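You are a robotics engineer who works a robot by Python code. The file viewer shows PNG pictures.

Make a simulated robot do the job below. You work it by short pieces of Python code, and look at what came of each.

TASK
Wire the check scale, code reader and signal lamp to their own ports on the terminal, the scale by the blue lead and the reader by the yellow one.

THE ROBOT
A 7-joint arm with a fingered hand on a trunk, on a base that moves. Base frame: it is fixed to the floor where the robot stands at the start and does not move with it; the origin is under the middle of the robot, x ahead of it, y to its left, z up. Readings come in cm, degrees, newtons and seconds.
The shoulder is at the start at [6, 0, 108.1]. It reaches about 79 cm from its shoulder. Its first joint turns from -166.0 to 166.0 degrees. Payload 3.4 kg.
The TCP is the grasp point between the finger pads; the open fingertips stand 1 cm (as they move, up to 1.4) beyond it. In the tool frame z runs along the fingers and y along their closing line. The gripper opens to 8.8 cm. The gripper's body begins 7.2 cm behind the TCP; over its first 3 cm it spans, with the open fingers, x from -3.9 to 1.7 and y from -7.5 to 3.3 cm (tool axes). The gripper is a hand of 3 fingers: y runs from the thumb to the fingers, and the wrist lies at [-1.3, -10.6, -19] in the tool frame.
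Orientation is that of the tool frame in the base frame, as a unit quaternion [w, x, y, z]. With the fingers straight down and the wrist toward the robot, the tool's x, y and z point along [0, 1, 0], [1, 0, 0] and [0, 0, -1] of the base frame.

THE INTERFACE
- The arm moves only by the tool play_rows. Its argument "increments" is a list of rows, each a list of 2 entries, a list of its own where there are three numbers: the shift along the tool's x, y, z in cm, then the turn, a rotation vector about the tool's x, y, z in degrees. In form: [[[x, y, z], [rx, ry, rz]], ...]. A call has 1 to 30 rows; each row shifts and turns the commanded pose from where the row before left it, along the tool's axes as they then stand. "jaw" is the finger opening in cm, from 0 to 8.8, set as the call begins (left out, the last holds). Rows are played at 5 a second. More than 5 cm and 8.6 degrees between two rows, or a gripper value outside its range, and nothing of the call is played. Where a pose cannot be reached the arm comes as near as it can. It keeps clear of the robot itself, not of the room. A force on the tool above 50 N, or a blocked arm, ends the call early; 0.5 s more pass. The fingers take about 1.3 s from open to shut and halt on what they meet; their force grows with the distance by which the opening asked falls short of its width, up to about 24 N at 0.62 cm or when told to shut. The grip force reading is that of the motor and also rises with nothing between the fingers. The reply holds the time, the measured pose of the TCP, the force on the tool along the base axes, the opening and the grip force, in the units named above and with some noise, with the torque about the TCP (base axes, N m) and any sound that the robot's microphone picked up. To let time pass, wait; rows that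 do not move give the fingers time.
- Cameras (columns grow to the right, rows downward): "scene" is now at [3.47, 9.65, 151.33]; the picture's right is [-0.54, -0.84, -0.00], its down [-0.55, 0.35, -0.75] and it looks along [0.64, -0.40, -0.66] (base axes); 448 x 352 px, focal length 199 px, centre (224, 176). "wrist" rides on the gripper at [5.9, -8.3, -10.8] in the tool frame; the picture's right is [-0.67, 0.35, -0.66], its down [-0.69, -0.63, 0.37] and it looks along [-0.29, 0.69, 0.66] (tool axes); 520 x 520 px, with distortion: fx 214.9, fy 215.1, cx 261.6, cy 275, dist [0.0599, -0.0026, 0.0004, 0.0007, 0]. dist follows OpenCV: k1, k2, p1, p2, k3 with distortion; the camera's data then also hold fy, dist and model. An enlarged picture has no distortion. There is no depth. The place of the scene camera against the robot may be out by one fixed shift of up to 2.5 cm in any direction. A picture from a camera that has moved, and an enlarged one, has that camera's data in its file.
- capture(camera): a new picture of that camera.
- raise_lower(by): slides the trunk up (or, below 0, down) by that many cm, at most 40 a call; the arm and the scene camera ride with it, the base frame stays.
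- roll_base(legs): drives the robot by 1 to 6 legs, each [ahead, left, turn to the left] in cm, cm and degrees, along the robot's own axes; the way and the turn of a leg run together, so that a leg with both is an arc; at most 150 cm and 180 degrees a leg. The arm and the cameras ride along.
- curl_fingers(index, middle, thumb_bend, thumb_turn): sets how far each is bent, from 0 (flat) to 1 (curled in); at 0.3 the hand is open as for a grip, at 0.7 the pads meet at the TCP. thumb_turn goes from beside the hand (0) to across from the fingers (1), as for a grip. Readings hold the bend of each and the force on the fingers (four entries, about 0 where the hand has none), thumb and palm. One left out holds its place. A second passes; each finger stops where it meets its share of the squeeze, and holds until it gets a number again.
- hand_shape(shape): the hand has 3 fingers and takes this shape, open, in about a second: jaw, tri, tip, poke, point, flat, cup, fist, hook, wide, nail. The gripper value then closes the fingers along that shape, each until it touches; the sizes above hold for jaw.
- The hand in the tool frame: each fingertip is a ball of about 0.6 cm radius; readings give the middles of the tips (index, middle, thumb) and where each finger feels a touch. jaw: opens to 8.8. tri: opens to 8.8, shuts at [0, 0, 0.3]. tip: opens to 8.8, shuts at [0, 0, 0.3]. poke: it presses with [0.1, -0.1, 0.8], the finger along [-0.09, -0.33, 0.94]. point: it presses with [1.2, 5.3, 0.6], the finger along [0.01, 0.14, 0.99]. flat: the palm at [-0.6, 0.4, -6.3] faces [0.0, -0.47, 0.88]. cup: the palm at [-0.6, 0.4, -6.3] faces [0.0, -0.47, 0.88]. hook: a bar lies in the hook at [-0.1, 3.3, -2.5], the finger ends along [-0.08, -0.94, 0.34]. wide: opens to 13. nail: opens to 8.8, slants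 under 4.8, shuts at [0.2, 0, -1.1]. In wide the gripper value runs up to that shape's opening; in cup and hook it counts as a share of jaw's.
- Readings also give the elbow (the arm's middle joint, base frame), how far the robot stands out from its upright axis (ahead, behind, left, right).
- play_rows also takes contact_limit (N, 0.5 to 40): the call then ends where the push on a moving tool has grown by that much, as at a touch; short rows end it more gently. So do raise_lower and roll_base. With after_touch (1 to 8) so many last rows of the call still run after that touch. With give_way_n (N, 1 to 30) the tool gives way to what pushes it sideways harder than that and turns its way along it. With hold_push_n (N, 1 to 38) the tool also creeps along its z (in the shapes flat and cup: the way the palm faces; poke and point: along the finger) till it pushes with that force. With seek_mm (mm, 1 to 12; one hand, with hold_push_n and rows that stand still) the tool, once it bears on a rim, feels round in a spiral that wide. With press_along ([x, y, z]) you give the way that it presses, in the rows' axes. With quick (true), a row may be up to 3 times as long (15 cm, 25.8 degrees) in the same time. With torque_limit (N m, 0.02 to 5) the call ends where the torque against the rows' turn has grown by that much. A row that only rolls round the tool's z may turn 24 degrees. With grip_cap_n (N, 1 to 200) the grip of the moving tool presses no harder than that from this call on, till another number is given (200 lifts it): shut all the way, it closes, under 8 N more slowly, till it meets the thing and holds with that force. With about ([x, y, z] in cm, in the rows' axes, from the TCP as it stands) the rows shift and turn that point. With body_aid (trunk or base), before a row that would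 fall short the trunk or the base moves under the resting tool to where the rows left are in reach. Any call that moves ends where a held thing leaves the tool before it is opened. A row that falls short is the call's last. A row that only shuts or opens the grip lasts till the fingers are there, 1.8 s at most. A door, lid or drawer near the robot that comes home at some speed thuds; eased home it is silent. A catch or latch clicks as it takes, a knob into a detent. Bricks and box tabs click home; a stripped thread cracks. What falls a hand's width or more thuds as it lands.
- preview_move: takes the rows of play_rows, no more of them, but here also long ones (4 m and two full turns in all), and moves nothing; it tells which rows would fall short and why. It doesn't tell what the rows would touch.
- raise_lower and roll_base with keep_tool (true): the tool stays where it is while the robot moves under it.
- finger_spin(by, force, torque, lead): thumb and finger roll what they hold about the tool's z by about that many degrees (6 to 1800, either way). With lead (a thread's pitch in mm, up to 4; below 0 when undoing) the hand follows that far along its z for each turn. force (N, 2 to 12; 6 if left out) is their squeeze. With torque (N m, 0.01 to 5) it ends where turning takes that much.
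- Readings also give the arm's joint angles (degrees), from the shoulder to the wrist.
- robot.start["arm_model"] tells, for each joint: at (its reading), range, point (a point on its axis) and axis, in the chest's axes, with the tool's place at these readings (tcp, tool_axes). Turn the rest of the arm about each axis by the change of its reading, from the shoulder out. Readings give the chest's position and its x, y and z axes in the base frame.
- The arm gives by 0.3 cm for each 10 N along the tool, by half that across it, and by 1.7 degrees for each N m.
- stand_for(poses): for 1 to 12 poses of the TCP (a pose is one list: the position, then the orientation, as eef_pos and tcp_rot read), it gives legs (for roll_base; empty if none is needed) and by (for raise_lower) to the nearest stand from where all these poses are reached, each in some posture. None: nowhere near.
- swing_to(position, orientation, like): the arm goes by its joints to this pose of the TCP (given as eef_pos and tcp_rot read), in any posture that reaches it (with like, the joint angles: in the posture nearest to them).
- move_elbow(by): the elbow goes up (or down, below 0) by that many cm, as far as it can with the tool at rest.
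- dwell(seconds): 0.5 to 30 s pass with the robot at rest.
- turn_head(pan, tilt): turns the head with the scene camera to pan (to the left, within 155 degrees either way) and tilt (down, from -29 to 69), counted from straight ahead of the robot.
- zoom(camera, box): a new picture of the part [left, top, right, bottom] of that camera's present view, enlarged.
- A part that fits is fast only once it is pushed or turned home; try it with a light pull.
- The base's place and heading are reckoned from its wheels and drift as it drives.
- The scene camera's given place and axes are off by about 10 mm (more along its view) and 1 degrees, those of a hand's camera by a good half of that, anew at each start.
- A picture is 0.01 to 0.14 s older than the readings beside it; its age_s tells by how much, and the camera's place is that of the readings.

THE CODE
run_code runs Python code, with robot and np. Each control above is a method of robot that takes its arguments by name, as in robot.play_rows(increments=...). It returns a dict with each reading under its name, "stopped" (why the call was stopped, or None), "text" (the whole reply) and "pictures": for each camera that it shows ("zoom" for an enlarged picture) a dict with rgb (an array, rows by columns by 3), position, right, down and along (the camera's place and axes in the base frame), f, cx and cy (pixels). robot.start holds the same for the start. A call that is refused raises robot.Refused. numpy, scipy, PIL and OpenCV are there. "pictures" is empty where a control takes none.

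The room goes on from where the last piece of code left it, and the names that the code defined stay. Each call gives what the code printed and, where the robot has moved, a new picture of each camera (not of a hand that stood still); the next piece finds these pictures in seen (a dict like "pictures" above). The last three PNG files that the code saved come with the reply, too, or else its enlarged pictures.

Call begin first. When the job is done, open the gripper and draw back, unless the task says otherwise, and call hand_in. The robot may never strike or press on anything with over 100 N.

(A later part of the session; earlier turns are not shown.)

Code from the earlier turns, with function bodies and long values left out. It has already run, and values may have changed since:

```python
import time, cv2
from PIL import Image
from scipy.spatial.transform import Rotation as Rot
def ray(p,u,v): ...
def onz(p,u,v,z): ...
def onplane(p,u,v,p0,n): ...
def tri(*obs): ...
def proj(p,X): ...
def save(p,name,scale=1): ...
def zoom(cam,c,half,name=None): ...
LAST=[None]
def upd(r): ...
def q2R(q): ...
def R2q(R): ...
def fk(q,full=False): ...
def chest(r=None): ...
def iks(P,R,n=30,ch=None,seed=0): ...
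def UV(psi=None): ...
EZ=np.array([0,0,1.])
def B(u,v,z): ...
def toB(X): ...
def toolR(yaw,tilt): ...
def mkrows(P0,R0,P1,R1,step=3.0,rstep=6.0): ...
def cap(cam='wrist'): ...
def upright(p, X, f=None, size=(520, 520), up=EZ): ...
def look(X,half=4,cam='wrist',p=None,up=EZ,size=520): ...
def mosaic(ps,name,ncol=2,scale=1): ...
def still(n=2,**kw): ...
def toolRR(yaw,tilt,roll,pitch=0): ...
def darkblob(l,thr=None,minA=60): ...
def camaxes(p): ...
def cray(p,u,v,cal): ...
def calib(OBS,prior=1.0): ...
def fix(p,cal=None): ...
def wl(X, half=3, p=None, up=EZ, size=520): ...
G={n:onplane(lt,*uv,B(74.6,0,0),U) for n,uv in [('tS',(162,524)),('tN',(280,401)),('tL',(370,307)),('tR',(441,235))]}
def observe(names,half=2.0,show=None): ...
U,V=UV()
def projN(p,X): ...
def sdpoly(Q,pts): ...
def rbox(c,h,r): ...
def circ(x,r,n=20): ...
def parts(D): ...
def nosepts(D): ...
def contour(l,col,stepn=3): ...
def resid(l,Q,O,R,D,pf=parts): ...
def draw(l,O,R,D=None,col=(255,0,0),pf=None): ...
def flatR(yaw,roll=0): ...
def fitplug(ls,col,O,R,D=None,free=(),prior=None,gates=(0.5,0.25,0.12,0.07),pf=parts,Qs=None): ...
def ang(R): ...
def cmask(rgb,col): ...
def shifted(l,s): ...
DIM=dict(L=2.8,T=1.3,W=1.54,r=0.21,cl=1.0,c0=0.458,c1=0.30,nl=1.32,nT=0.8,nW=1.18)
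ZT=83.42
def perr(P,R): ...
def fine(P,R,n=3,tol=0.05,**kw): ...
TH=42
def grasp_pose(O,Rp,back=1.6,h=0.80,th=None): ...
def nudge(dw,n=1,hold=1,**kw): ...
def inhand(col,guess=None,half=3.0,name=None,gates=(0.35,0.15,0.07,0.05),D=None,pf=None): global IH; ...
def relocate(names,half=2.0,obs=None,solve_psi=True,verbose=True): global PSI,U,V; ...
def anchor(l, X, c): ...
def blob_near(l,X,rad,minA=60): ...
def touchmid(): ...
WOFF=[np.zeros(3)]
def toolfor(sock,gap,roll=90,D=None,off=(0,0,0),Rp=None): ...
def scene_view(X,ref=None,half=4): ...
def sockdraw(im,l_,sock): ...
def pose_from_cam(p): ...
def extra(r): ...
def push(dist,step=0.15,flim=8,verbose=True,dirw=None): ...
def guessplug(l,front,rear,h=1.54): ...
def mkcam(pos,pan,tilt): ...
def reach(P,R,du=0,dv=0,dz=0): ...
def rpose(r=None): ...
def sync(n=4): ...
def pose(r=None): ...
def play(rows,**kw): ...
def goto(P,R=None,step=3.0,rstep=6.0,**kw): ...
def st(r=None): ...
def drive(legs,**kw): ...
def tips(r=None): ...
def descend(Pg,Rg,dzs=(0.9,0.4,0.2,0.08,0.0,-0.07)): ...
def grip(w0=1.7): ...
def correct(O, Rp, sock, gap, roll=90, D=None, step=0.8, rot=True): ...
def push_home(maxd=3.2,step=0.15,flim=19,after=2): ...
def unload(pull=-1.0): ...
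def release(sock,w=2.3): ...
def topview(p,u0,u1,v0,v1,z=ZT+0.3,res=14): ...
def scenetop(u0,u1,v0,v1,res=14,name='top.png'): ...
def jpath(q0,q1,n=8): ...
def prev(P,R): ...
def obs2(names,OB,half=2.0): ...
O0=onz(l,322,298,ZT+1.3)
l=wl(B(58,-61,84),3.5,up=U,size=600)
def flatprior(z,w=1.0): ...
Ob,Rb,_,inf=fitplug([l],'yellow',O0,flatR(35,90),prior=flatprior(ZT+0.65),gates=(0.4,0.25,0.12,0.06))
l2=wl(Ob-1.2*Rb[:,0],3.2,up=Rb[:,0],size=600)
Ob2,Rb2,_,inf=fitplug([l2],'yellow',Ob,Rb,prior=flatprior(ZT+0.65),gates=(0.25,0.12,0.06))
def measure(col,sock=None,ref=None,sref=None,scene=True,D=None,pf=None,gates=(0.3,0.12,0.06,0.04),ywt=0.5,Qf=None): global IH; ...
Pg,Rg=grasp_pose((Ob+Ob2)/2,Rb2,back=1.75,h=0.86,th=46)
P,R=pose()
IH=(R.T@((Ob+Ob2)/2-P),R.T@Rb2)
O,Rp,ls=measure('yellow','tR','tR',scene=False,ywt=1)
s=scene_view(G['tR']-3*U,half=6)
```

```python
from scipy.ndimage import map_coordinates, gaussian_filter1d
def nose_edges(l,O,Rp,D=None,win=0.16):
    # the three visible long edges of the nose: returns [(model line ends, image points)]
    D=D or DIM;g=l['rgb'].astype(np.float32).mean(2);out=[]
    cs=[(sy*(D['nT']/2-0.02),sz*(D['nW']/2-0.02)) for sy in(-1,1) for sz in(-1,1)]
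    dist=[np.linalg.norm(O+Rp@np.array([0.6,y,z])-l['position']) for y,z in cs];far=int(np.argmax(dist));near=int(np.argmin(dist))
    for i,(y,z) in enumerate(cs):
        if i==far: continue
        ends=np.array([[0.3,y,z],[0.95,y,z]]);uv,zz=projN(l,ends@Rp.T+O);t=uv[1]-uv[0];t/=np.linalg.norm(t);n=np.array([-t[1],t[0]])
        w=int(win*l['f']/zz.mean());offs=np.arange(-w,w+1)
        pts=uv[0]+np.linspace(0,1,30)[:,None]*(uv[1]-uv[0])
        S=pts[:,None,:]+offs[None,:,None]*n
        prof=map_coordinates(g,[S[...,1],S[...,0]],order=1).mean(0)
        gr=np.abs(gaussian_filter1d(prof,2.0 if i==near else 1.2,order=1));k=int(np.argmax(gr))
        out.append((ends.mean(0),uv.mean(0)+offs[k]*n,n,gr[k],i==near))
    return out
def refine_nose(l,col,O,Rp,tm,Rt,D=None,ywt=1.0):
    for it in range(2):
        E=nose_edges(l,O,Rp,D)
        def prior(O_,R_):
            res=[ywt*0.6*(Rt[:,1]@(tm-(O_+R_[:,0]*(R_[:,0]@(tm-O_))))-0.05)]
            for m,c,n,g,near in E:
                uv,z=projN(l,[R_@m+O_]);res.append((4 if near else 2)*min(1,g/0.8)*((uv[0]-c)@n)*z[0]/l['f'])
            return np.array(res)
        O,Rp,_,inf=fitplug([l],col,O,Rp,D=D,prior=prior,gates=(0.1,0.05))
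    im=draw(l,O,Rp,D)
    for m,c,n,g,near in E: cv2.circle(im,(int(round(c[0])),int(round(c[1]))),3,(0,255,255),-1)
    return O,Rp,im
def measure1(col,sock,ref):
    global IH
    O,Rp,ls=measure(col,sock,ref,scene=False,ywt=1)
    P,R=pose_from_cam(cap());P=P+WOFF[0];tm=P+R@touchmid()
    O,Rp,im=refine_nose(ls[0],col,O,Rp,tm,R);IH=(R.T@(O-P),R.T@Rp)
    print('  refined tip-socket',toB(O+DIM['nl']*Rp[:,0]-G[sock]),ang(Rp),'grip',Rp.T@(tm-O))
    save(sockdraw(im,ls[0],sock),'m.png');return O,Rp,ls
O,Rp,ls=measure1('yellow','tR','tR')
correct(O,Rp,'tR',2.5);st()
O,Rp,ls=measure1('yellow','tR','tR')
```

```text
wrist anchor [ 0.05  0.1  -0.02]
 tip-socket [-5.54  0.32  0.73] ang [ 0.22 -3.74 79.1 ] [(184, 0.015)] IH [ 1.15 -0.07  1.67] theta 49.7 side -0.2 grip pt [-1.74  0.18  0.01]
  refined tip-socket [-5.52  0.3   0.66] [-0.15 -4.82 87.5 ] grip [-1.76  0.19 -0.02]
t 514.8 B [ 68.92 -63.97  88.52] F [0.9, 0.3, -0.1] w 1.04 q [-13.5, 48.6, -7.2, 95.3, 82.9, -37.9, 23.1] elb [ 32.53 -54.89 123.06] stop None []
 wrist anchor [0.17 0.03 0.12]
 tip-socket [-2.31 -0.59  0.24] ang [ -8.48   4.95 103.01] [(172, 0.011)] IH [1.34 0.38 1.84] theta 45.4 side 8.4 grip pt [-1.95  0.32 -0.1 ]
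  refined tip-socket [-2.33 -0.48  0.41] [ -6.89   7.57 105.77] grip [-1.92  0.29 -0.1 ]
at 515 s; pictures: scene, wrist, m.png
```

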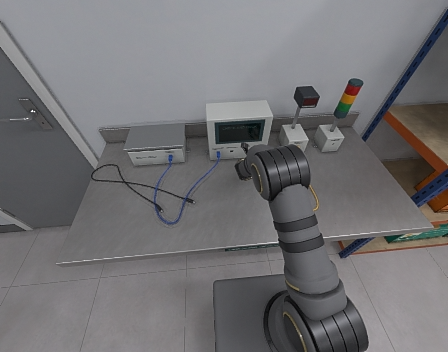

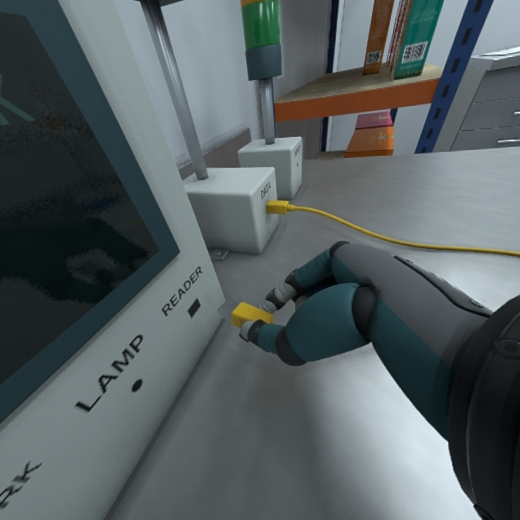

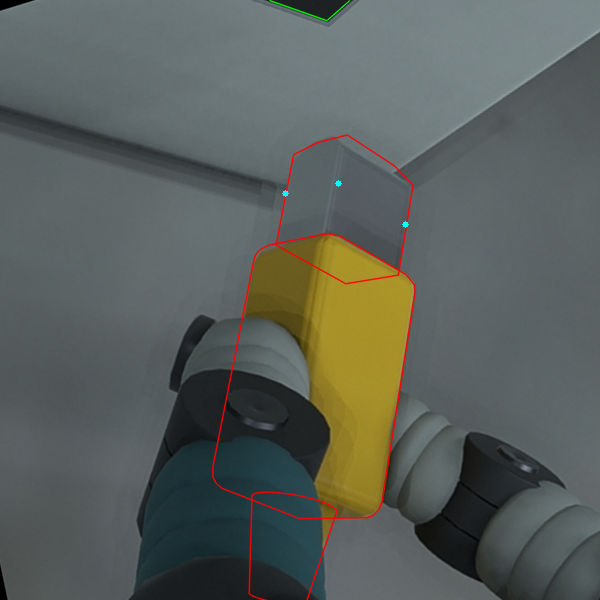

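```python
v=[]
for i in range(4):
    r=still(2);print(r['fingertips'][0],r['fingertips'][2],r['touch'],r['finger forces'],r['width'],r['mean force'])
    O,Rp,ls=measure1('yellow','tR','tR');v.append(np.array(Image.open('m.png')))
mosaic(v,'m.png',4,0.6)
```

```text
[0.12, 0.96, 0.26] [0.49, -1.1, 0.24] [[0.11, 0.78, 0.28], None, [0.4, -0.7, 0.21]] [22.1, 0.0, 0.1, 0.1, 22.0, 0.0] 1.04 [-0.01, 0.17, -0.03]
 wrist anchor [0.17 0.03 0.12]
 tip-socket [-2.33 -0.56  0.21] ang [ -8.01   4.52 102.64] [(179, 0.011)] IH [1.31 0.36 1.84] theta 45.9 side 7.9 grip pt [-1.91  0.33 -0.12]
  refined tip-socket [-2.35 -0.44  0.39] [ -6.24   7.37 104.6 ] grip [-1.87  0.31 -0.11]
[0.12, 0.96, 0.26] [0.49, -1.1, 0.24] [[0.07, 0.86, 0.21], None, [0.27, -0.75, 0.17]] [22.6, 0.0, 0.0, 0.0, 22.5, 0.0] 1.04 [0.01, 0.2, -0.01]
 wrist anchor [0.17 0.04 0.12]
 tip-socket [-2.33 -0.54  0.19] ang [ -7.41   4.64 102.57] [(180, 0.011)] IH [1.29 0.36 1.85] theta 45.8 side 7.3 grip pt [-1.99  0.34 -0.1 ]
  refined tip-socket [-2.36 -0.43  0.35] [ -5.9    7.04 103.75] grip [-1.96  0.32 -0.09]
[0.12, 0.96, 0.26] [0.24, -1.01, 0.2] [[0.01, 0.87, 0.27], None, [0.17, -0.7, 0.21]] [23.5, 0.0, 0.1, 0.0, 23.5, 0.0] 1.04 [-0.07, -0.29, -0.26]
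 wrist anchor [0.17 0.04 0.12]
 tip-socket [-2.36 -0.38  0.15] ang [-4.4   4.8  97.08] [(189, 0.011)] IH [1.23 0.27 1.85] theta 45.8 side 4.3 grip pt [-1.95  0.3  -0.06]
  refined tip-socket [-2.39 -0.28  0.29] [ -2.99   6.96 100.3 ] grip [-1.92  0.27 -0.06]
[0.12, 0.96, 0.26] [0.24, -1.01, 0.2] [[0.16, 0.74, 0.33], None, [0.23, -0.74, 0.2]] [23.5, 0.1, 0.0, 0.0, 23.7, 0.0] 1.05 [0.15, 0.06, -0.53]
 wrist anchor [0.17 0.04 0.12]
 tip-socket [-2.42 -0.29  0.14] ang [-4.35  2.66 91.21] [(188, 0.014)] IH [1.22 0.18 1.78] theta 48.0 side 4.4 grip pt [-1.82  0.25 -0.04]
  refined tip-socket [-2.42 -0.34  0.11] [-4.77  2.42 99.06] grip [-1.82  0.26 -0.09]
at 517 s; pictures: scene, wrist, m.png
```

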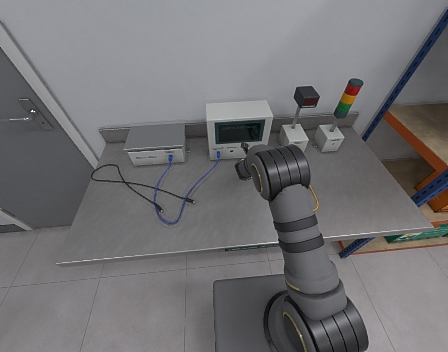

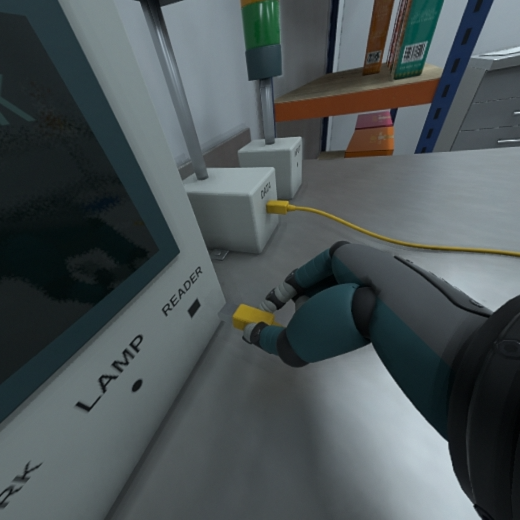

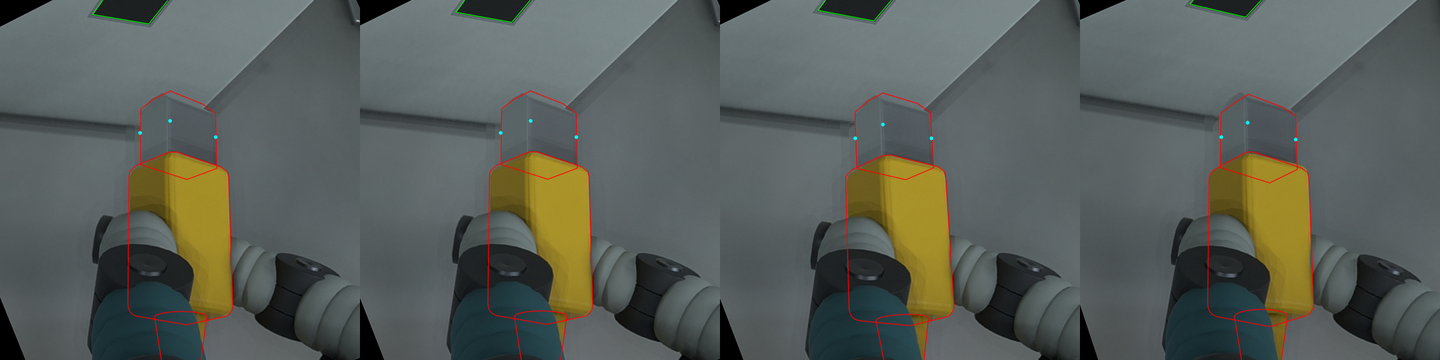

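```python
def watch(n,**kw):
    for i in range(n):
        r=still(2,**(kw if i==0 else {}));print(r['t'],r['fingertips'][0],r['fingertips'][2],r['finger forces'][0],r['width'])
watch(8)
print('cap 15');watch(12,grip_cap_n=15)
O,Rp,ls=measure1('yellow','tR','tR')
```

```text
517.7 [0.12, 0.96, 0.26] [0.1, -1.19, 0.14] 23.0 1.05
518.6 [0.23, 0.89, 0.27] [-0.61, -0.96, 0.04] 22.7 1.08
519.4 [0.06, 0.94, 0.19] [0.78, -1.02, 0.17] 21.2 1.08
520.1 [0.09, 1.01, 0.32] [0.71, -0.98, 0.21] 21.9 1.03
520.7 [0.09, 1.01, 0.32] [0.46, -1.07, 0.17] 23.7 1.02
521.3 [0.09, 1.01, 0.32] [-0.13, -1.08, 0.18] 23.5 1.05
521.8 [0.09, 1.01, 0.32] [-0.24, -0.99, 0.24] 23.3 1.01
522.3 [0.09, 1.01, 0.32] [-0.34, -1.15, 0.18] 23.1 1.03
cap 15
523.5 [1.01, 0.74, 0.29] [-0.27, -0.98, 0.11] 11.4 1.51
524.6 [0.25, 1.04, 0.2] [-0.55, -1.02, 0.09] 13.9 0.93
525.1 [0.25, 1.04, 0.2] [-0.55, -1.02, 0.09] 14.0 0.94
525.6 [0.25, 1.04, 0.2] [-0.55, -1.02, 0.09] 14.0 0.94
526.2 [0.25, 1.04, 0.2] [-0.7, -0.99, 0.17] 13.9 0.93
526.7 [0.25, 1.04, 0.2] [-0.7, -0.99, 0.17] 13.6 0.93
527.2 [0.25, 1.04, 0.2] [-0.7, -0.99, 0.17] 13.6 0.93
527.7 [0.25, 1.04, 0.2] [-0.7, -0.99, 0.17] 13.6 0.93
528.3 [0.25, 1.04, 0.2] [-0.7, -0.99, 0.17] 13.4 0.93
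529.0 [0.27, 0.94, 0.27] [-0.89, -0.85, 0.07] 13.3 0.91
529.7 [0.35, 0.86, 0.28] [-0.89, -0.85, 0.07] 12.7 0.9
530.6 [0.79, 0.65, 0.32] [-0.86, -0.57, -0.05] 13.9 0.57
 wrist anchor [0.17 0.03 0.12]
 tip-socket [-2.49  0.07  0.69] ang [ 3.06 14.89 90.44] [(34, 0.021)] IH [ 1.41 -0.03  1.59] theta 36.0 side -3.5 grip pt [-2.02  0.31  0.01]
  refined tip-socket [-2.52  0.04  0.74] [ 1.56 15.68 91.3 ] grip [-1.99  0.3   0.07]
at 535 s; pictures: scene, wrist, m.png
```

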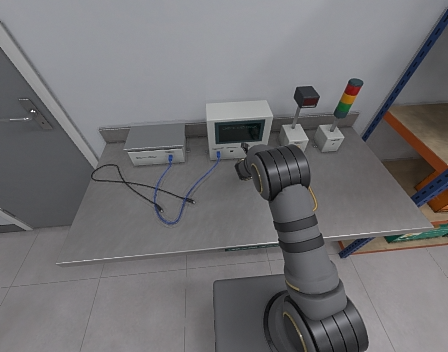

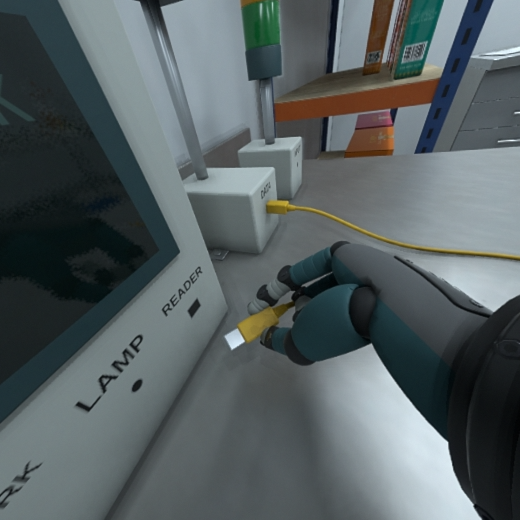

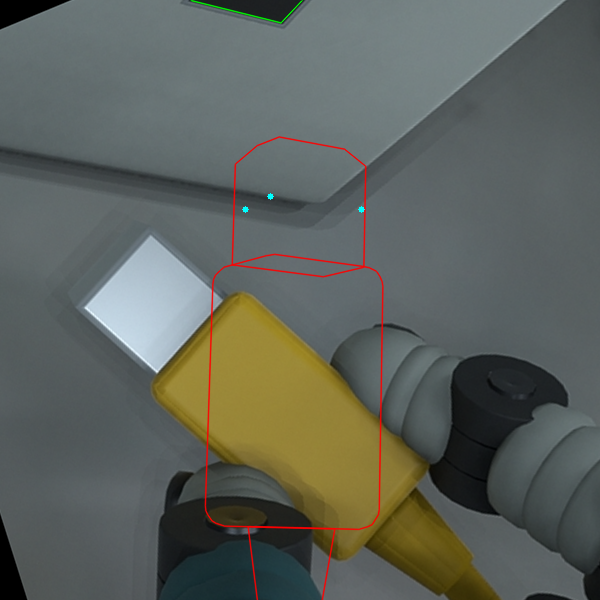

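```python
P,R=pose()
r=play(mkrows(P,R,B(64,-63.5,85.6),R,1.6));print(r['finger forces'],r['width'],r['fingertips'],extra(r))
r=play(mkrows(*pose(),B(63.8,-63.5,84.7),R,0.3),contact_limit=2.5);print(r['finger forces'],r['ft_force'],tips())
a=wl(pose()[0],3.5,up=U,size=500)
r=still(6,jaw=3.4,grip_cap_n=200);print(r['finger forces'],r['fingertips'],extra(r))
b=wl(pose()[0],3.5,up=U,size=500)
nudge(B(-1.0,0,4),4);still(2)
c=wl(B(64.5,-63,84),3.5,up=U,size=500)
mosaic([a,b,c],'a.png',3)
```

```text
[14.6, 0.1, 0.0, 0.1, 14.8, 0.1] 0.53 [[0.79, 0.65, 0.32], [-0.68, -0.16, -4.93], [-0.99, -0.43, -0.07]] []
STOPPED stopped in row 4: the force on the tool changed by as much as was asked; the commanded pose now lies on the row's line, as far along as the tool got
[19.6, 0.0, 0.1, 0.0, 21.7, 0.0] [0.0, -0.9, 3.2] [[ 64.22 -64.32  84.9 ]
 [ 59.53 -63.45  87.78]
 [ 63.18 -62.6   84.26]]
[0.0, 0.0, 0.0, 0.0, 0.1, 0.0] [[-0.08, 2.46, 0.26], [-0.67, -0.29, -3.92], [-0.03, -2.4, 0.24]] []
at 546 s; pictures: scene, wrist, a.png
```

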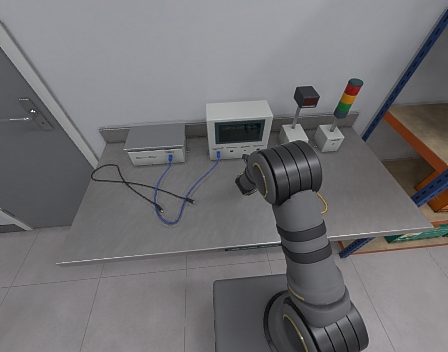

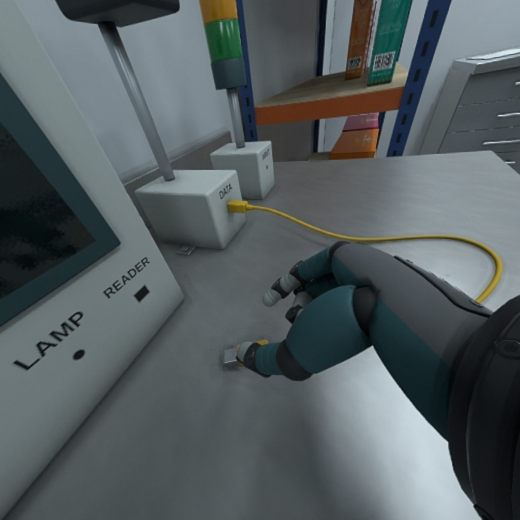

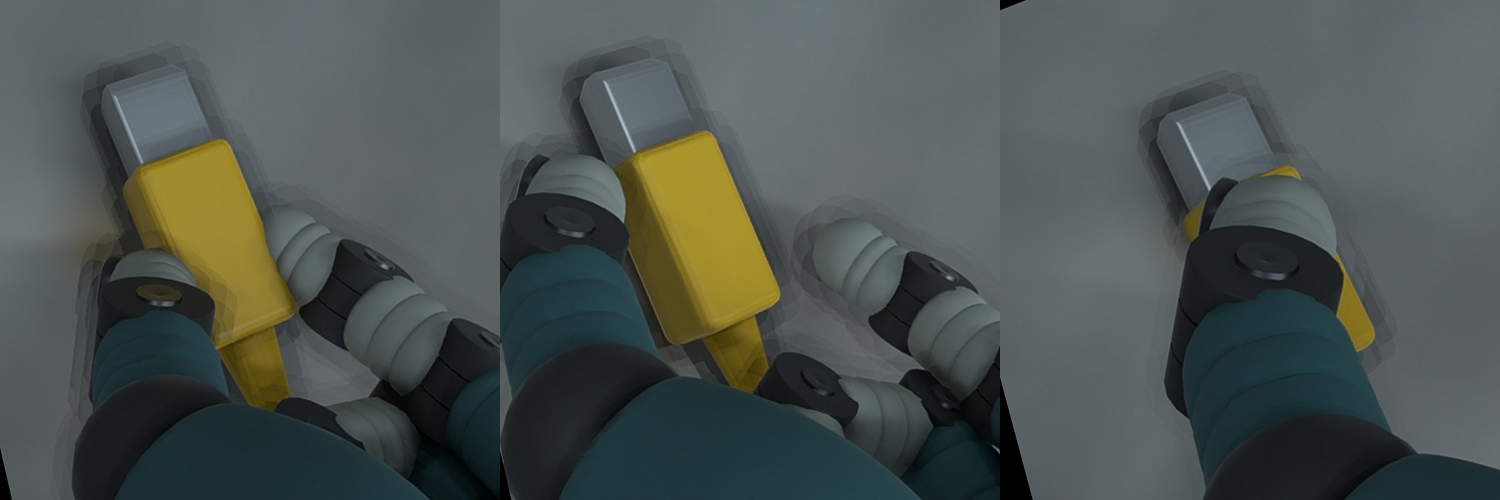

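```python
O0=onz(b,165,142,ZT+1.3);O0[2]=ZT+0.65
goto(B(59,-66,90),toolR(20,46));still(2)
l=wl(O0-1.0*U,3.5,up=U,size=600)
Ob,Rb,_,inf=fitplug([l],'yellow',O0,flatR(22,90),prior=flatprior(ZT+0.65),gates=(0.5,0.25,0.12,0.06));print(toB(Ob),ang(Rb),inf)
Pg,Rg=grasp_pose(Ob,Rb,back=1.6,h=0.84,th=44)
goto(Pg+4*EZ,Rg,jaw=2.8);goto(Pg+1.4*EZ,Rg,step=1);still(2);st()
l2=wl(Ob-1.2*Rb[:,0],3.2,up=Rb[:,0],size=600)
Ob2,Rb2,_,inf=fitplug([l2],'yellow',Ob,Rb,prior=flatprior(ZT+0.65),gates=(0.25,0.12,0.06));print(toB(Ob2),ang(Rb2),inf,LAST[0]['fingertips'])
mosaic([draw(l,Ob,Rb),draw(l2,Ob2,Rb2)],'a.png')
if np.linalg.norm(Ob-Ob2)<0.2 and inf[0][0]>120:
    Pg,Rg=grasp_pose((Ob+Ob2)/2,Rb2,back=1.6,h=0.84,th=44)
    descend(Pg,Rg);P,R=pose();IH=(R.T@((Ob+Ob2)/2-P),R.T@Rb2)
    r=still(4,jaw=2.0);r=still(6,jaw=0,grip_cap_n=9);print(r['fingertips'],r['finger forces'],r['touch'])
    nudge(0.6*EZ,2);watch(16)
    WOFF[0]=np.zeros(3);O,Rp,ls=measure1('yellow','tR',None)
```

```text
[ 65.35 -62.6   84.07] [28.21  0.11 89.54] [(246, 0.008)]
t 550.3 B [ 63.72 -63.23  85.74] F [-0.6, -0.5, 0.5] w 2.61 q [-4.0, 41.6, -6.3, 114.8, 23.6, -31.3, 51.6] elb [ 30.59 -58.37 125.46] stop None []
[ 65.32 -62.56  84.05] [27.89  0.18 89.82] [(174, 0.009)] [[0.13, 2.02, 0.41], [-0.67, -0.29, -3.92], [-0.06, -2.06, 0.18]]
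0.9 [0.46, 0.34, 0.39] [0.1, 0.1, 0.0, 0.1, 0.0, 0.0] [85.1  87.66 85.14]
0.4 [0.21, 0.16, -0.38] [0.1, 0.0, 0.1, 0.0, 0.0, 0.0] [84.6  87.16 84.64]
0.2 [0.0, 0.18, 0.08] [0.1, 0.1, 0.0, 0.0, 0.0, 0.0] [84.32 86.88 84.36]
0.08 [-0.13, 0.02, 0.76] [0.0, 0.0, 0.0, 0.0, 0.5, 0.1] [84.28 86.84 84.32]
0.0 [-0.46, 0.05, 2.1] [0.3, 0.0, 0.1, 0.1, 2.3, 0.0] [84.24 86.8  84.34]
[[0.12, 1.26, 0.31], [-0.67, -0.18, -4.71], [0.13, -1.13, 0.2]] [3.7, 0.0, 0.0, 0.0, 4.3, 0.1] [[0.12, 0.79, 0.3], None, [-0.04, -0.75, 0.32]]
560.0 [0.06, 1.24, 0.32] [0.13, -1.13, 0.2] 6.5 1.26
560.7 [-0.02, 1.2, 0.32] [0.13, -1.13, 0.2] 7.9 1.18
561.2 [-0.02, 1.2, 0.32] [0.13, -1.13, 0.2] 8.0 1.24
561.7 [-0.02, 1.2, 0.32] [0.13, -1.13, 0.2] 8.0 1.24
562.2 [-0.02, 1.2, 0.32] [0.13, -1.13, 0.2] 8.0 1.24
562.7 [-0.02, 1.2, 0.32] [0.13, -1.13, 0.2] 8.0 1.24
563.2 [-0.02, 1.2, 0.32] [0.13, -1.13, 0.2] 8.0 1.24
563.7 [-0.02, 1.2, 0.32] [0.13, -1.13, 0.2] 7.9 1.24
564.2 [-0.02, 1.2, 0.32] [0.13, -1.13, 0.2] 8.1 1.24
564.7 [-0.02, 1.2, 0.32] [0.13, -1.13, 0.2] 8.0 1.24
565.2 [-0.02, 1.2, 0.32] [0.13, -1.13, 0.2] 8.0 1.24
565.7 [-0.02, 1.2, 0.32] [0.13, -1.13, 0.2] 8.0 1.24
566.2 [-0.02, 1.2, 0.32] [0.13, -1.13, 0.2] 8.0 1.24
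566.7 [-0.02, 1.2, 0.32] [0.13, -1.13, 0.2] 8.1 1.24
567.2 [-0.02, 1.2, 0.32] [0.13, -1.13, 0.2] 8.0 1.24
567.7 [-0.02, 1.2, 0.32] [0.13, -1.13, 0.2] 8.0 1.24
 tip-socket [-8.38  1.8  -3.97] ang [27.19 -2.93 83.46] [(186, 0.014)] IH [1.01 0.08 1.51] theta 46.9 side 0.7 grip pt [-1.62  0.2  -0.02]
  refined tip-socket [-8.42  1.86 -3.86] [28.49 -0.71 89.  ] grip [-1.6   0.2  -0.04]
at 568 s; pictures: scene, wrist, a.png, m.png
```

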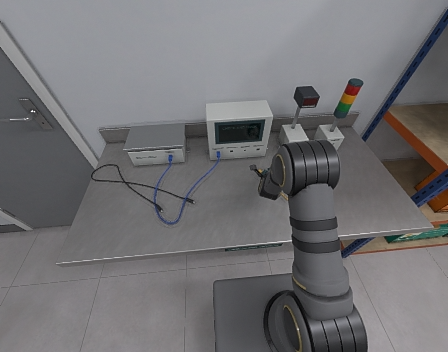

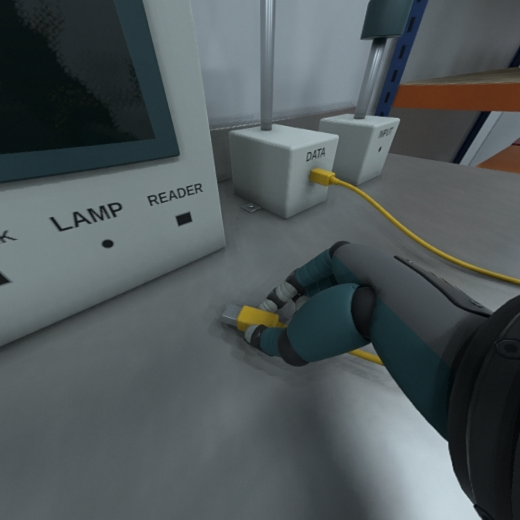

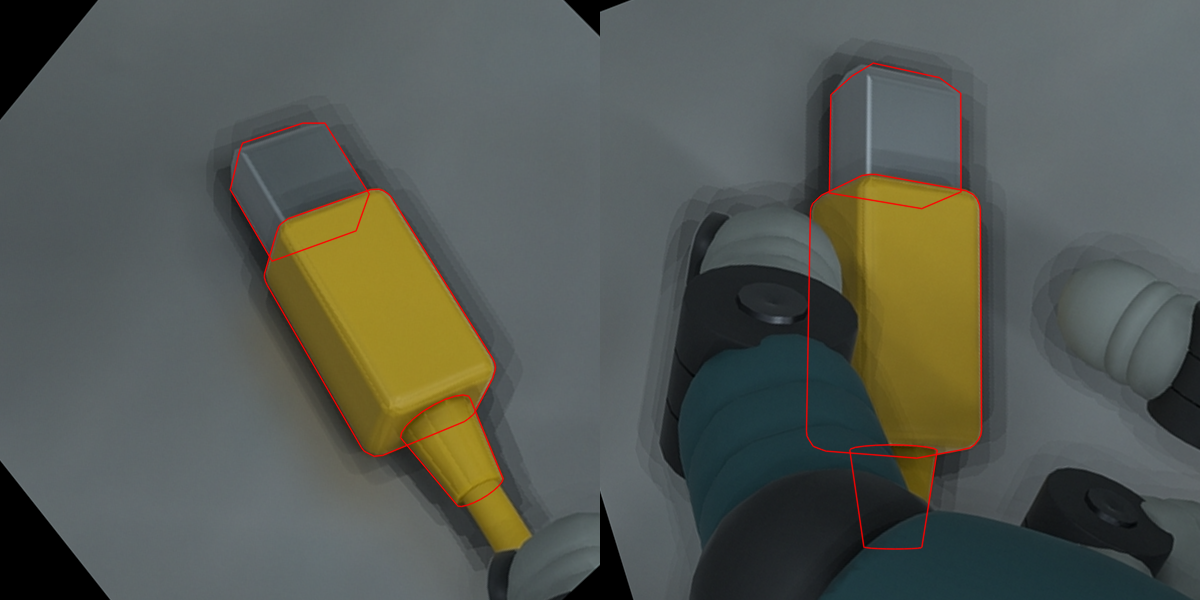

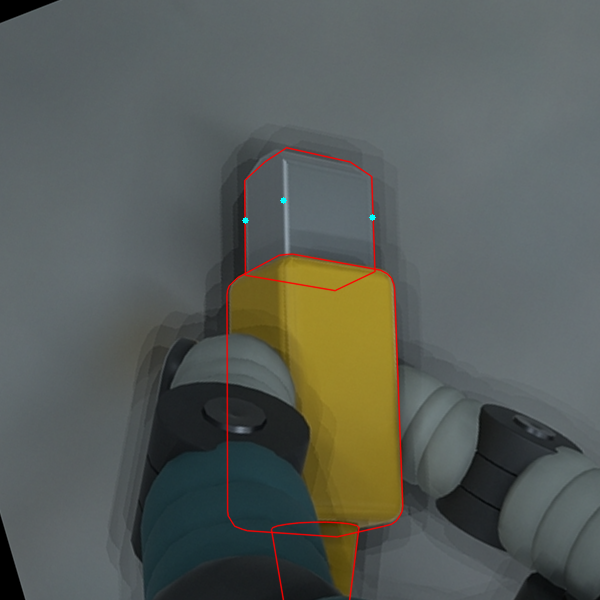

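```python
nudge(3*EZ,3)
goto(B(67,-63.7,88.8),toolR(0,44),step=1.0,rstep=3);still(2);st()
O,Rp,ls=measure1('yellow','tR','tR')
correct(O,Rp,'tR',2.0);print(LAST[0]['fingertips'])
O,Rp,ls=measure1('yellow','tR','tR')
correct(O,Rp,'tR',0.9);print(LAST[0]['fingertips'])
O,Rp,ls=measure1('yellow','tR','tR')
```

```text
t 571.9 B [ 67.01 -63.76  88.81] F [0.0, 0.5, -0.3] w 1.25 q [-21.6, 46.5, -15.7, 97.9, 96.2, -34.6, 10.7] elb [ 31.15 -52.52 123.73] stop None []
 wrist anchor [0.17 0.21 0.01]
 tip-socket [-4.67  0.02 -0.11] ang [ 0.5   1.23 85.7 ] [(187, 0.013)] IH [1.   0.21 1.65] theta 42.8 side -0.5 grip pt [-1.6   0.47  0.01]
  refined tip-socket [-4.68  0.09 -0.02] [ 1.54  2.67 88.99] grip [-1.58  0.45 -0.  ]
[[-0.02, 1.2, 0.32], [-0.68, -0.18, -4.94], [0.13, -1.13, 0.2]]
 wrist anchor [ 0.06  0.11 -0.04]
 tip-socket [-2.   -0.03 -0.08] ang [-1.2  -1.54 86.35] [(182, 0.013)] IH [1.03 0.16 1.59] theta 42.8 side -0.3 grip pt [-1.61  0.29 -0.01]
  refined tip-socket [-2.    0.08  0.1 ] [ 1.11  2.12 94.97] grip [-1.6   0.3  -0.07]
[[-0.02, 1.2, 0.32], [-0.68, -0.18, -4.94], [0.13, -1.13, 0.2]]
 wrist anchor [0.21 0.05 0.06]
 tip-socket [-0.88 -0.07 -0.15] ang [-3.2  -3.85 79.44] [(176, 0.013)] IH [1.03 0.16 1.57] theta 43.3 side 0.2 grip pt [-1.64  0.26 -0.01]
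  refined tip-socket [-0.88  0.05  0.01] [-1.31 -1.44 85.22] grip [-1.61  0.23 -0.01]
at 575 s; pictures: scene, wrist, m.png
```

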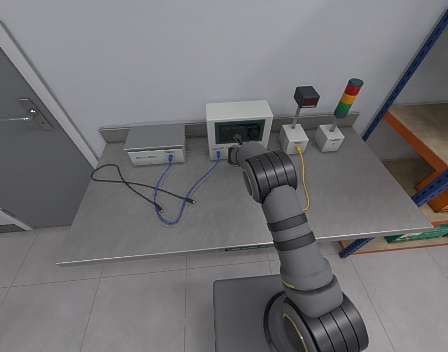

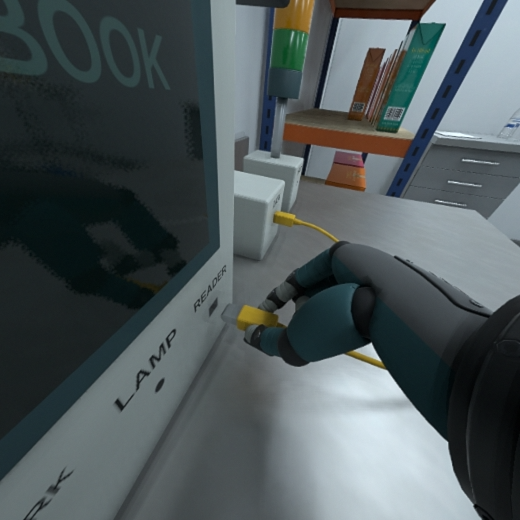

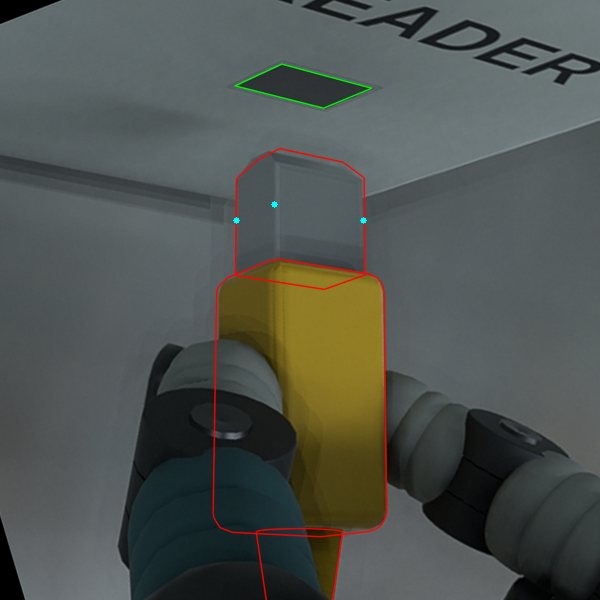

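```python
Rfix=Rot.from_rotvec(np.radians(1.0)*U).as_matrix()@Rp
correct(O,Rfix,'tR',0.7)
O,Rp,ls=measure1('yellow','tR','tL')
e=toB(O+DIM['nl']*Rp[:,0]-G['tR'])
if max(abs(e[1]),abs(e[2]))<0.15:
    nudge(B(0.5,-e[1]*0.6,-e[2]*0.6),2)
    r=push(1.2,0.15,flim=5.5);print(r['fingertips'])
    O,Rp,ls=measure('yellow','tR','tL',scene=False,ywt=1)
```

```text
wrist anchor [0.17 0.1  0.06]
 tip-socket [-0.69 -0.1  -0.08] ang [-1.77 -2.26 83.43] [(179, 0.014)] IH [1.03 0.17 1.57] theta 43.0 side 0.3 grip pt [-1.64  0.29 -0.01]
  refined tip-socket [-0.68 -0.08 -0.05] [-1.09 -1.23 88.1 ] grip [-1.64  0.32 -0.05]
0.15 [ 71.64 -63.8   88.91] [-0.28  0.02 -0.39] [-0.02, 0.03, 0.04] 7.8 8.0 1.25 79.9 []
0.3 [ 71.79 -63.8   88.91] [ 0.09  0.5  -0.2 ] [-0.03, 0.01, 0.0] 8.0 8.0 1.25 79.5 []
0.45 [ 71.94 -63.8   88.91] [-0.09  0.26 -0.32] [0.03, 0.0, 0.01] 8.0 8.1 1.25 78.8 []
0.6 [ 72.09 -63.8   88.91] [-1.65  0.03  0.13] [0.0, -0.04, 0.03] 8.1 8.1 1.29 78.3 []
0.75 [ 72.24 -63.8   88.91] [-3.14 -0.96  0.24] [0.02, -0.02, -0.04] 8.4 7.9 1.31 77.7 []
0.9 [ 72.39 -63.8   88.91] [-3.79 -0.98  0.33] [0.03, -0.02, -0.03] 8.4 7.8 1.32 77.3 []
1.05 [ 72.54 -63.8   88.91] [-4.4  -0.5  -0.04] [-0.02, -0.02, -0.03] 8.4 7.4 1.31 77.1 []
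1.2 [ 72.69 -63.8   88.91] [-3.57 -0.87  0.02] [0.01, 0.0, -0.04] 8.3 7.3 1.31 76.3 []
[[-0.02, 1.2, 0.32], [-0.68, -0.18, -4.94], [-0.02, -0.99, 0.19]]
 wrist anchor [ 0.02  0.09 -0.01]
 tip-socket [ 0.69 -0.07 -0.08] ang [-1.76  0.29 85.14] [(182, 0.013)] IH [0.98 0.25 1.54] theta 40.5 side 0.3 grip pt [-1.57  0.33 -0.02]
at 584 s; pictures: scene, wrist, m.png
```

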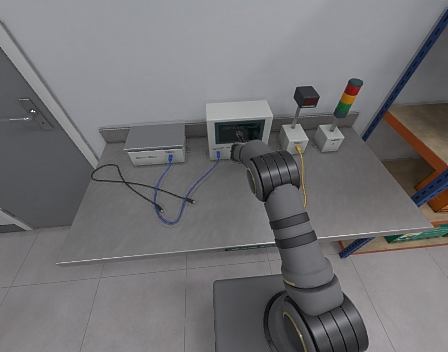

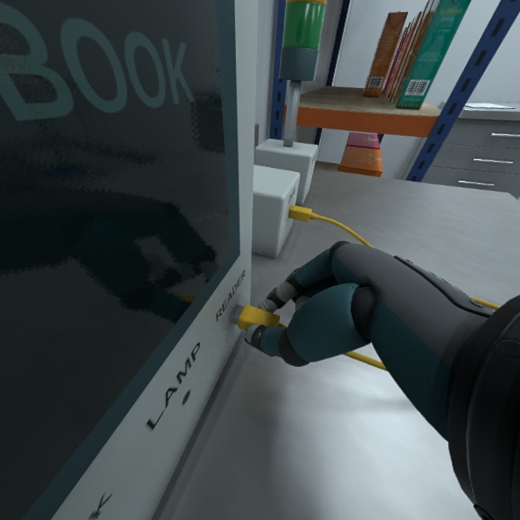

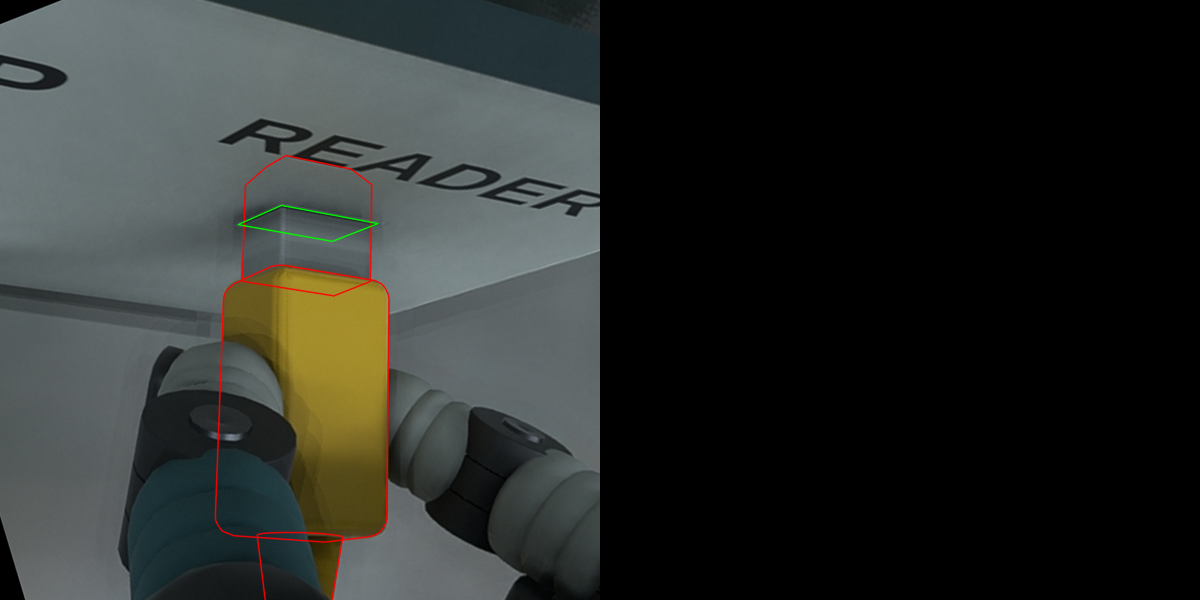

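```python
nudge(B(0.1,0.03,0))
r=still(4,grip_cap_n=18);print(r['fingertips'],r['finger forces'],r['mean force'])
ok=push_home(maxd=2.0,flim=20);print(ok,LAST[0]['fingertips'])
O,Rp,ls=measure('yellow','tR','tL',scene=False,ywt=1)
```

```text
[[0.21, 1.2, 0.23], [-0.68, -0.18, -4.94], [0.07, -0.96, 0.22]] [16.7, 0.0, 0.1, 0.1, 15.3, 0.0] [-5.47, -0.85, -0.12]
0.15 [ 72.59 -63.65  88.85] [-7.54 -1.09 -0.03] [-0.01, 0.03, -0.02] 17.6 16.7 []
0.3 [ 72.64 -63.66  88.85] [-8.64 -0.73  0.86] [0.01, 0.03, -0.06] 17.6 16.9 []
0.45 [ 72.64 -63.73  88.81] [-10.63  -0.1    0.52] [0.01, 0.02, -0.03] 18.3 18.0 []
0.6 [ 72.69 -63.73  88.83] [-11.65  -0.34  -0.39] [0.03, 0.0, 0.01] 18.2 18.2 []
0.75 [ 72.99 -63.76  88.93] [-9.66 -0.4  -0.56] [-0.01, 0.02, 0.05] 17.9 18.1 ['heard: snap']
0.9 [ 73.25 -63.8   88.96] [-9.99  0.64  0.06] [0.04, 0.02, -0.02] 17.9 18.4 []
1.05 [ 73.29 -63.81  88.95] [-12.07   0.67  -0.01] [-0.03, 0.03, 0.0] 17.9 18.6 []
True [[0.08, 1.18, 0.36], [-0.68, -0.18, -4.94], [0.02, -0.99, 0.23]]
 wrist anchor [0.18 0.17 0.01]
 tip-socket [ 1.36 -0.05 -0.13] ang [-1.85 -2.45 82.21] [(177, 0.015)] IH [0.9  0.16 1.39] theta 43.2 side 0.3 grip pt [-1.46  0.23 -0.01]
at 590 s; pictures: scene, wrist, m.png
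```

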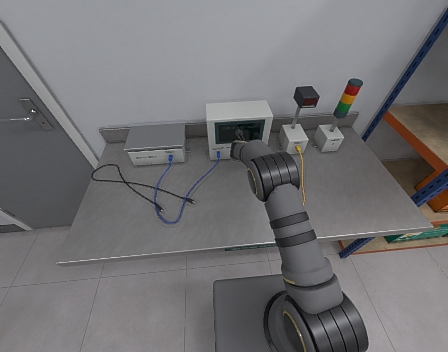

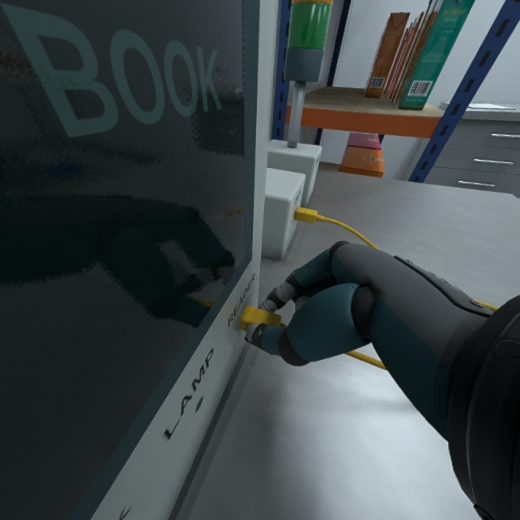

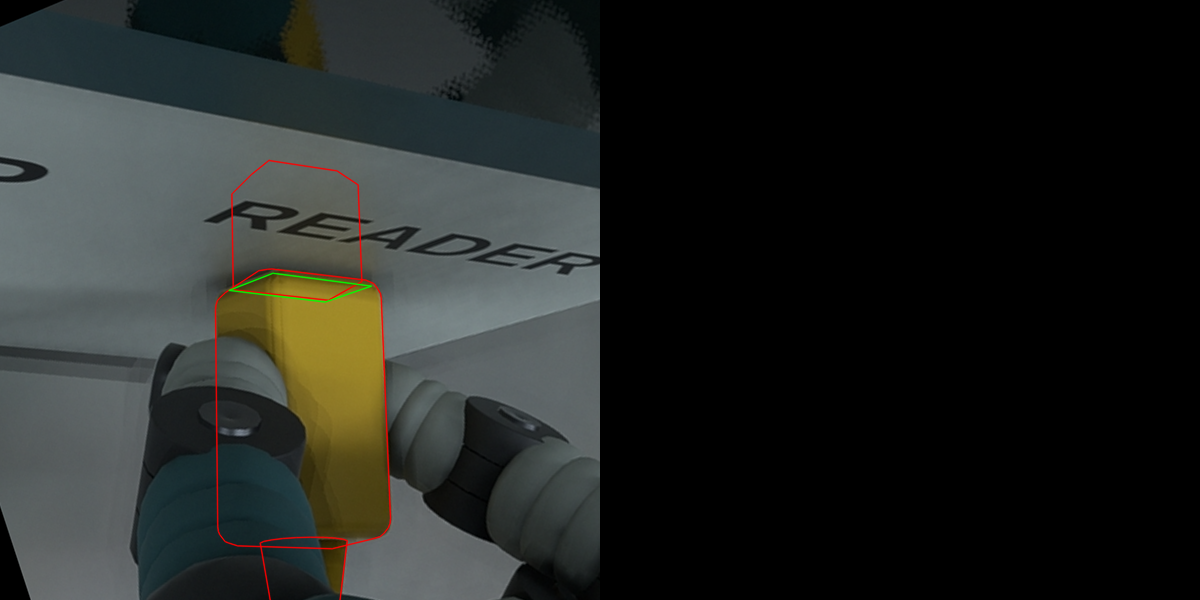

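```python
unload();release('tR',w=2.7)
nudge(B(-3,0,6),4)
goto(B(58,-62,99),toolR(0,44));st()
z=scenetop(33,82,-70,16,res=11)
```

```text
back [-11.64   0.55   0.62] []
 back [-7.63 -0.41 -0.05] []
 back [-5.47 -0.67  0.37] []
 back [-2.7  -0.08 -0.47] []
 back [-1.05 -0.57 -0.66] []
 back [ 2.02 -0.03 -1.41] []
[0.0, 0.0, 0.0, 0.1, 0.0, 0.0] [0.82, 0.03, -0.28] 2.77 None
t 599.0 B [ 71.29 -63.7   90.83] F [-0.7, 0.1, -1.1] w 2.77 q [-15.0, 50.4, -9.4, 81.9, 110.7, -40.3, -11.5] elb [ 32.43 -54.28 122.17] stop None []
[0.0, 0.1, 0.0, 0.0, 0.1, 0.1]
t 601.7 B [ 57.78 -62.17  99.09] F [0.1, 1.1, -0.5] w 2.77 q [-23.2, 15.8, -10.1, 122.1, 98.8, -43.8, 3.1] elb [ 20.56 -55.87 132.51] stop None []
at 602 s; pictures: scene, wrist, a.png, top.png
```

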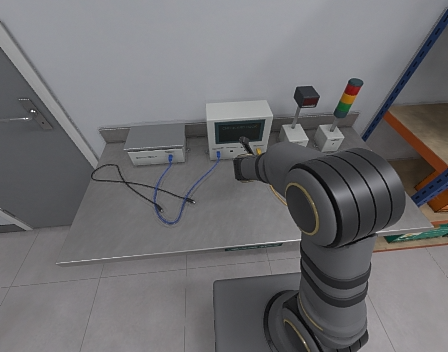

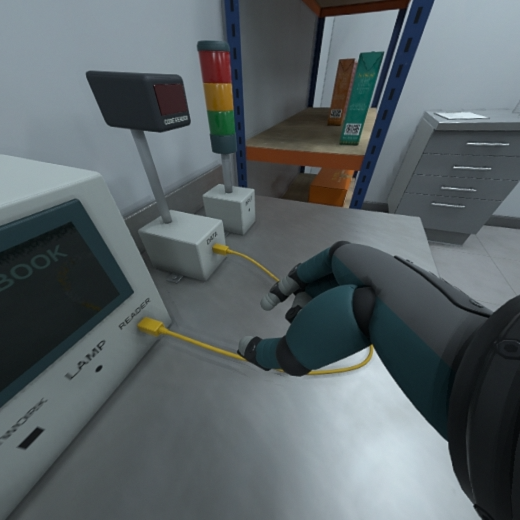

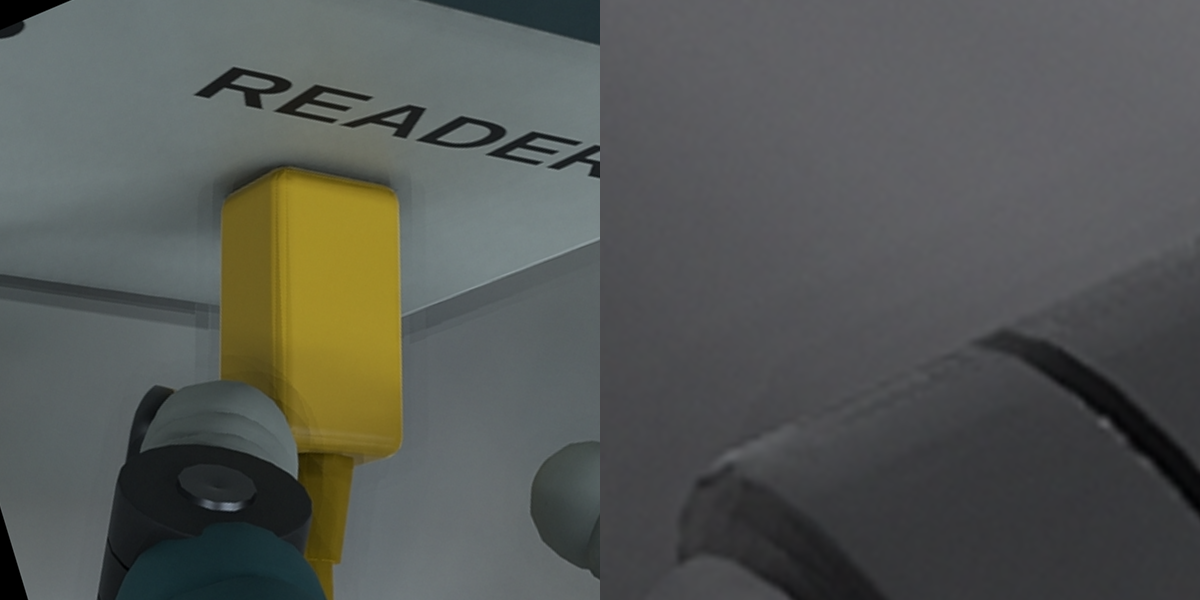

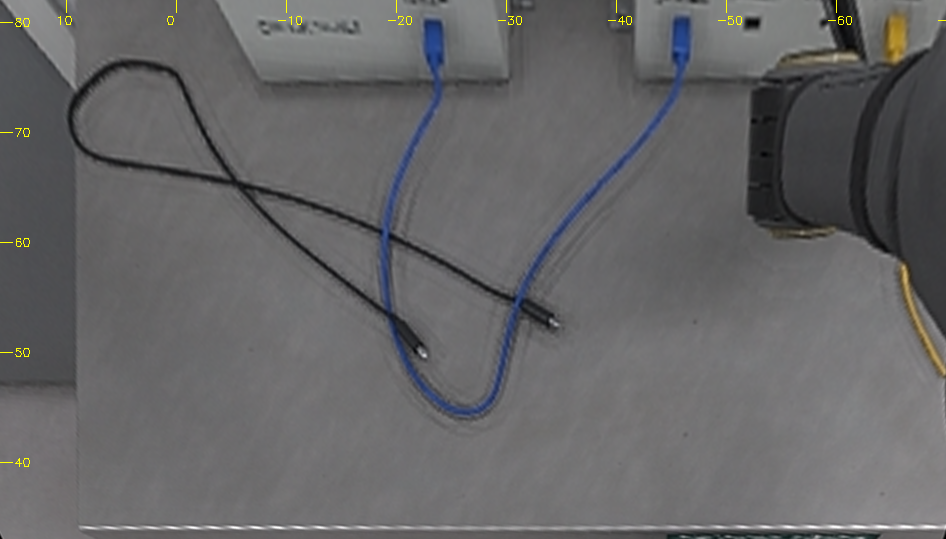

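```python
goto(B(56,-58,100),toolR(40,20));goto(B(54,-58,99),toolR(60,0))
drive([[0,20,0]]);st()
goto(B(54,-36,93),toolR(60,0));still(2);st()
la=wl(B(53,-33,84),4,up=U,size=600);lw=wl(B(52,-27,84),11,up=U,size=600)
goto(B(57,-41,92),toolR(90,0));still(2)
lb=wl(B(53,-33,84),4,up=U,size=600);lc=wl(B(51,-21,84),4,up=U,size=600)
mosaic([la,lw,lb,lc],'a.png')
```

```text
base [1.45, -39.33, -5.9] [  5.09 -39.33 108.2 ] None []
t 609.0 B [ 54.   -38.06  98.92] F [0.5, -0.1, -0.4] w 2.77 q [-12.0, 6.9, -2.7, 119.9, 134.4, -30.9, -105.9] elb [ 17.39 -38.01 133.4 ] stop None []
t 610.8 B [ 54.06 -36.02  92.97] F [0.3, 0.0, -0.9] w 2.77 q [-17.0, 15.6, -4.2, 121.7, 119.5, -26.6, -85.4] elb [ 21.31 -36.35 132.31] stop None []
at 613 s; pictures: scene, wrist, a.png
```

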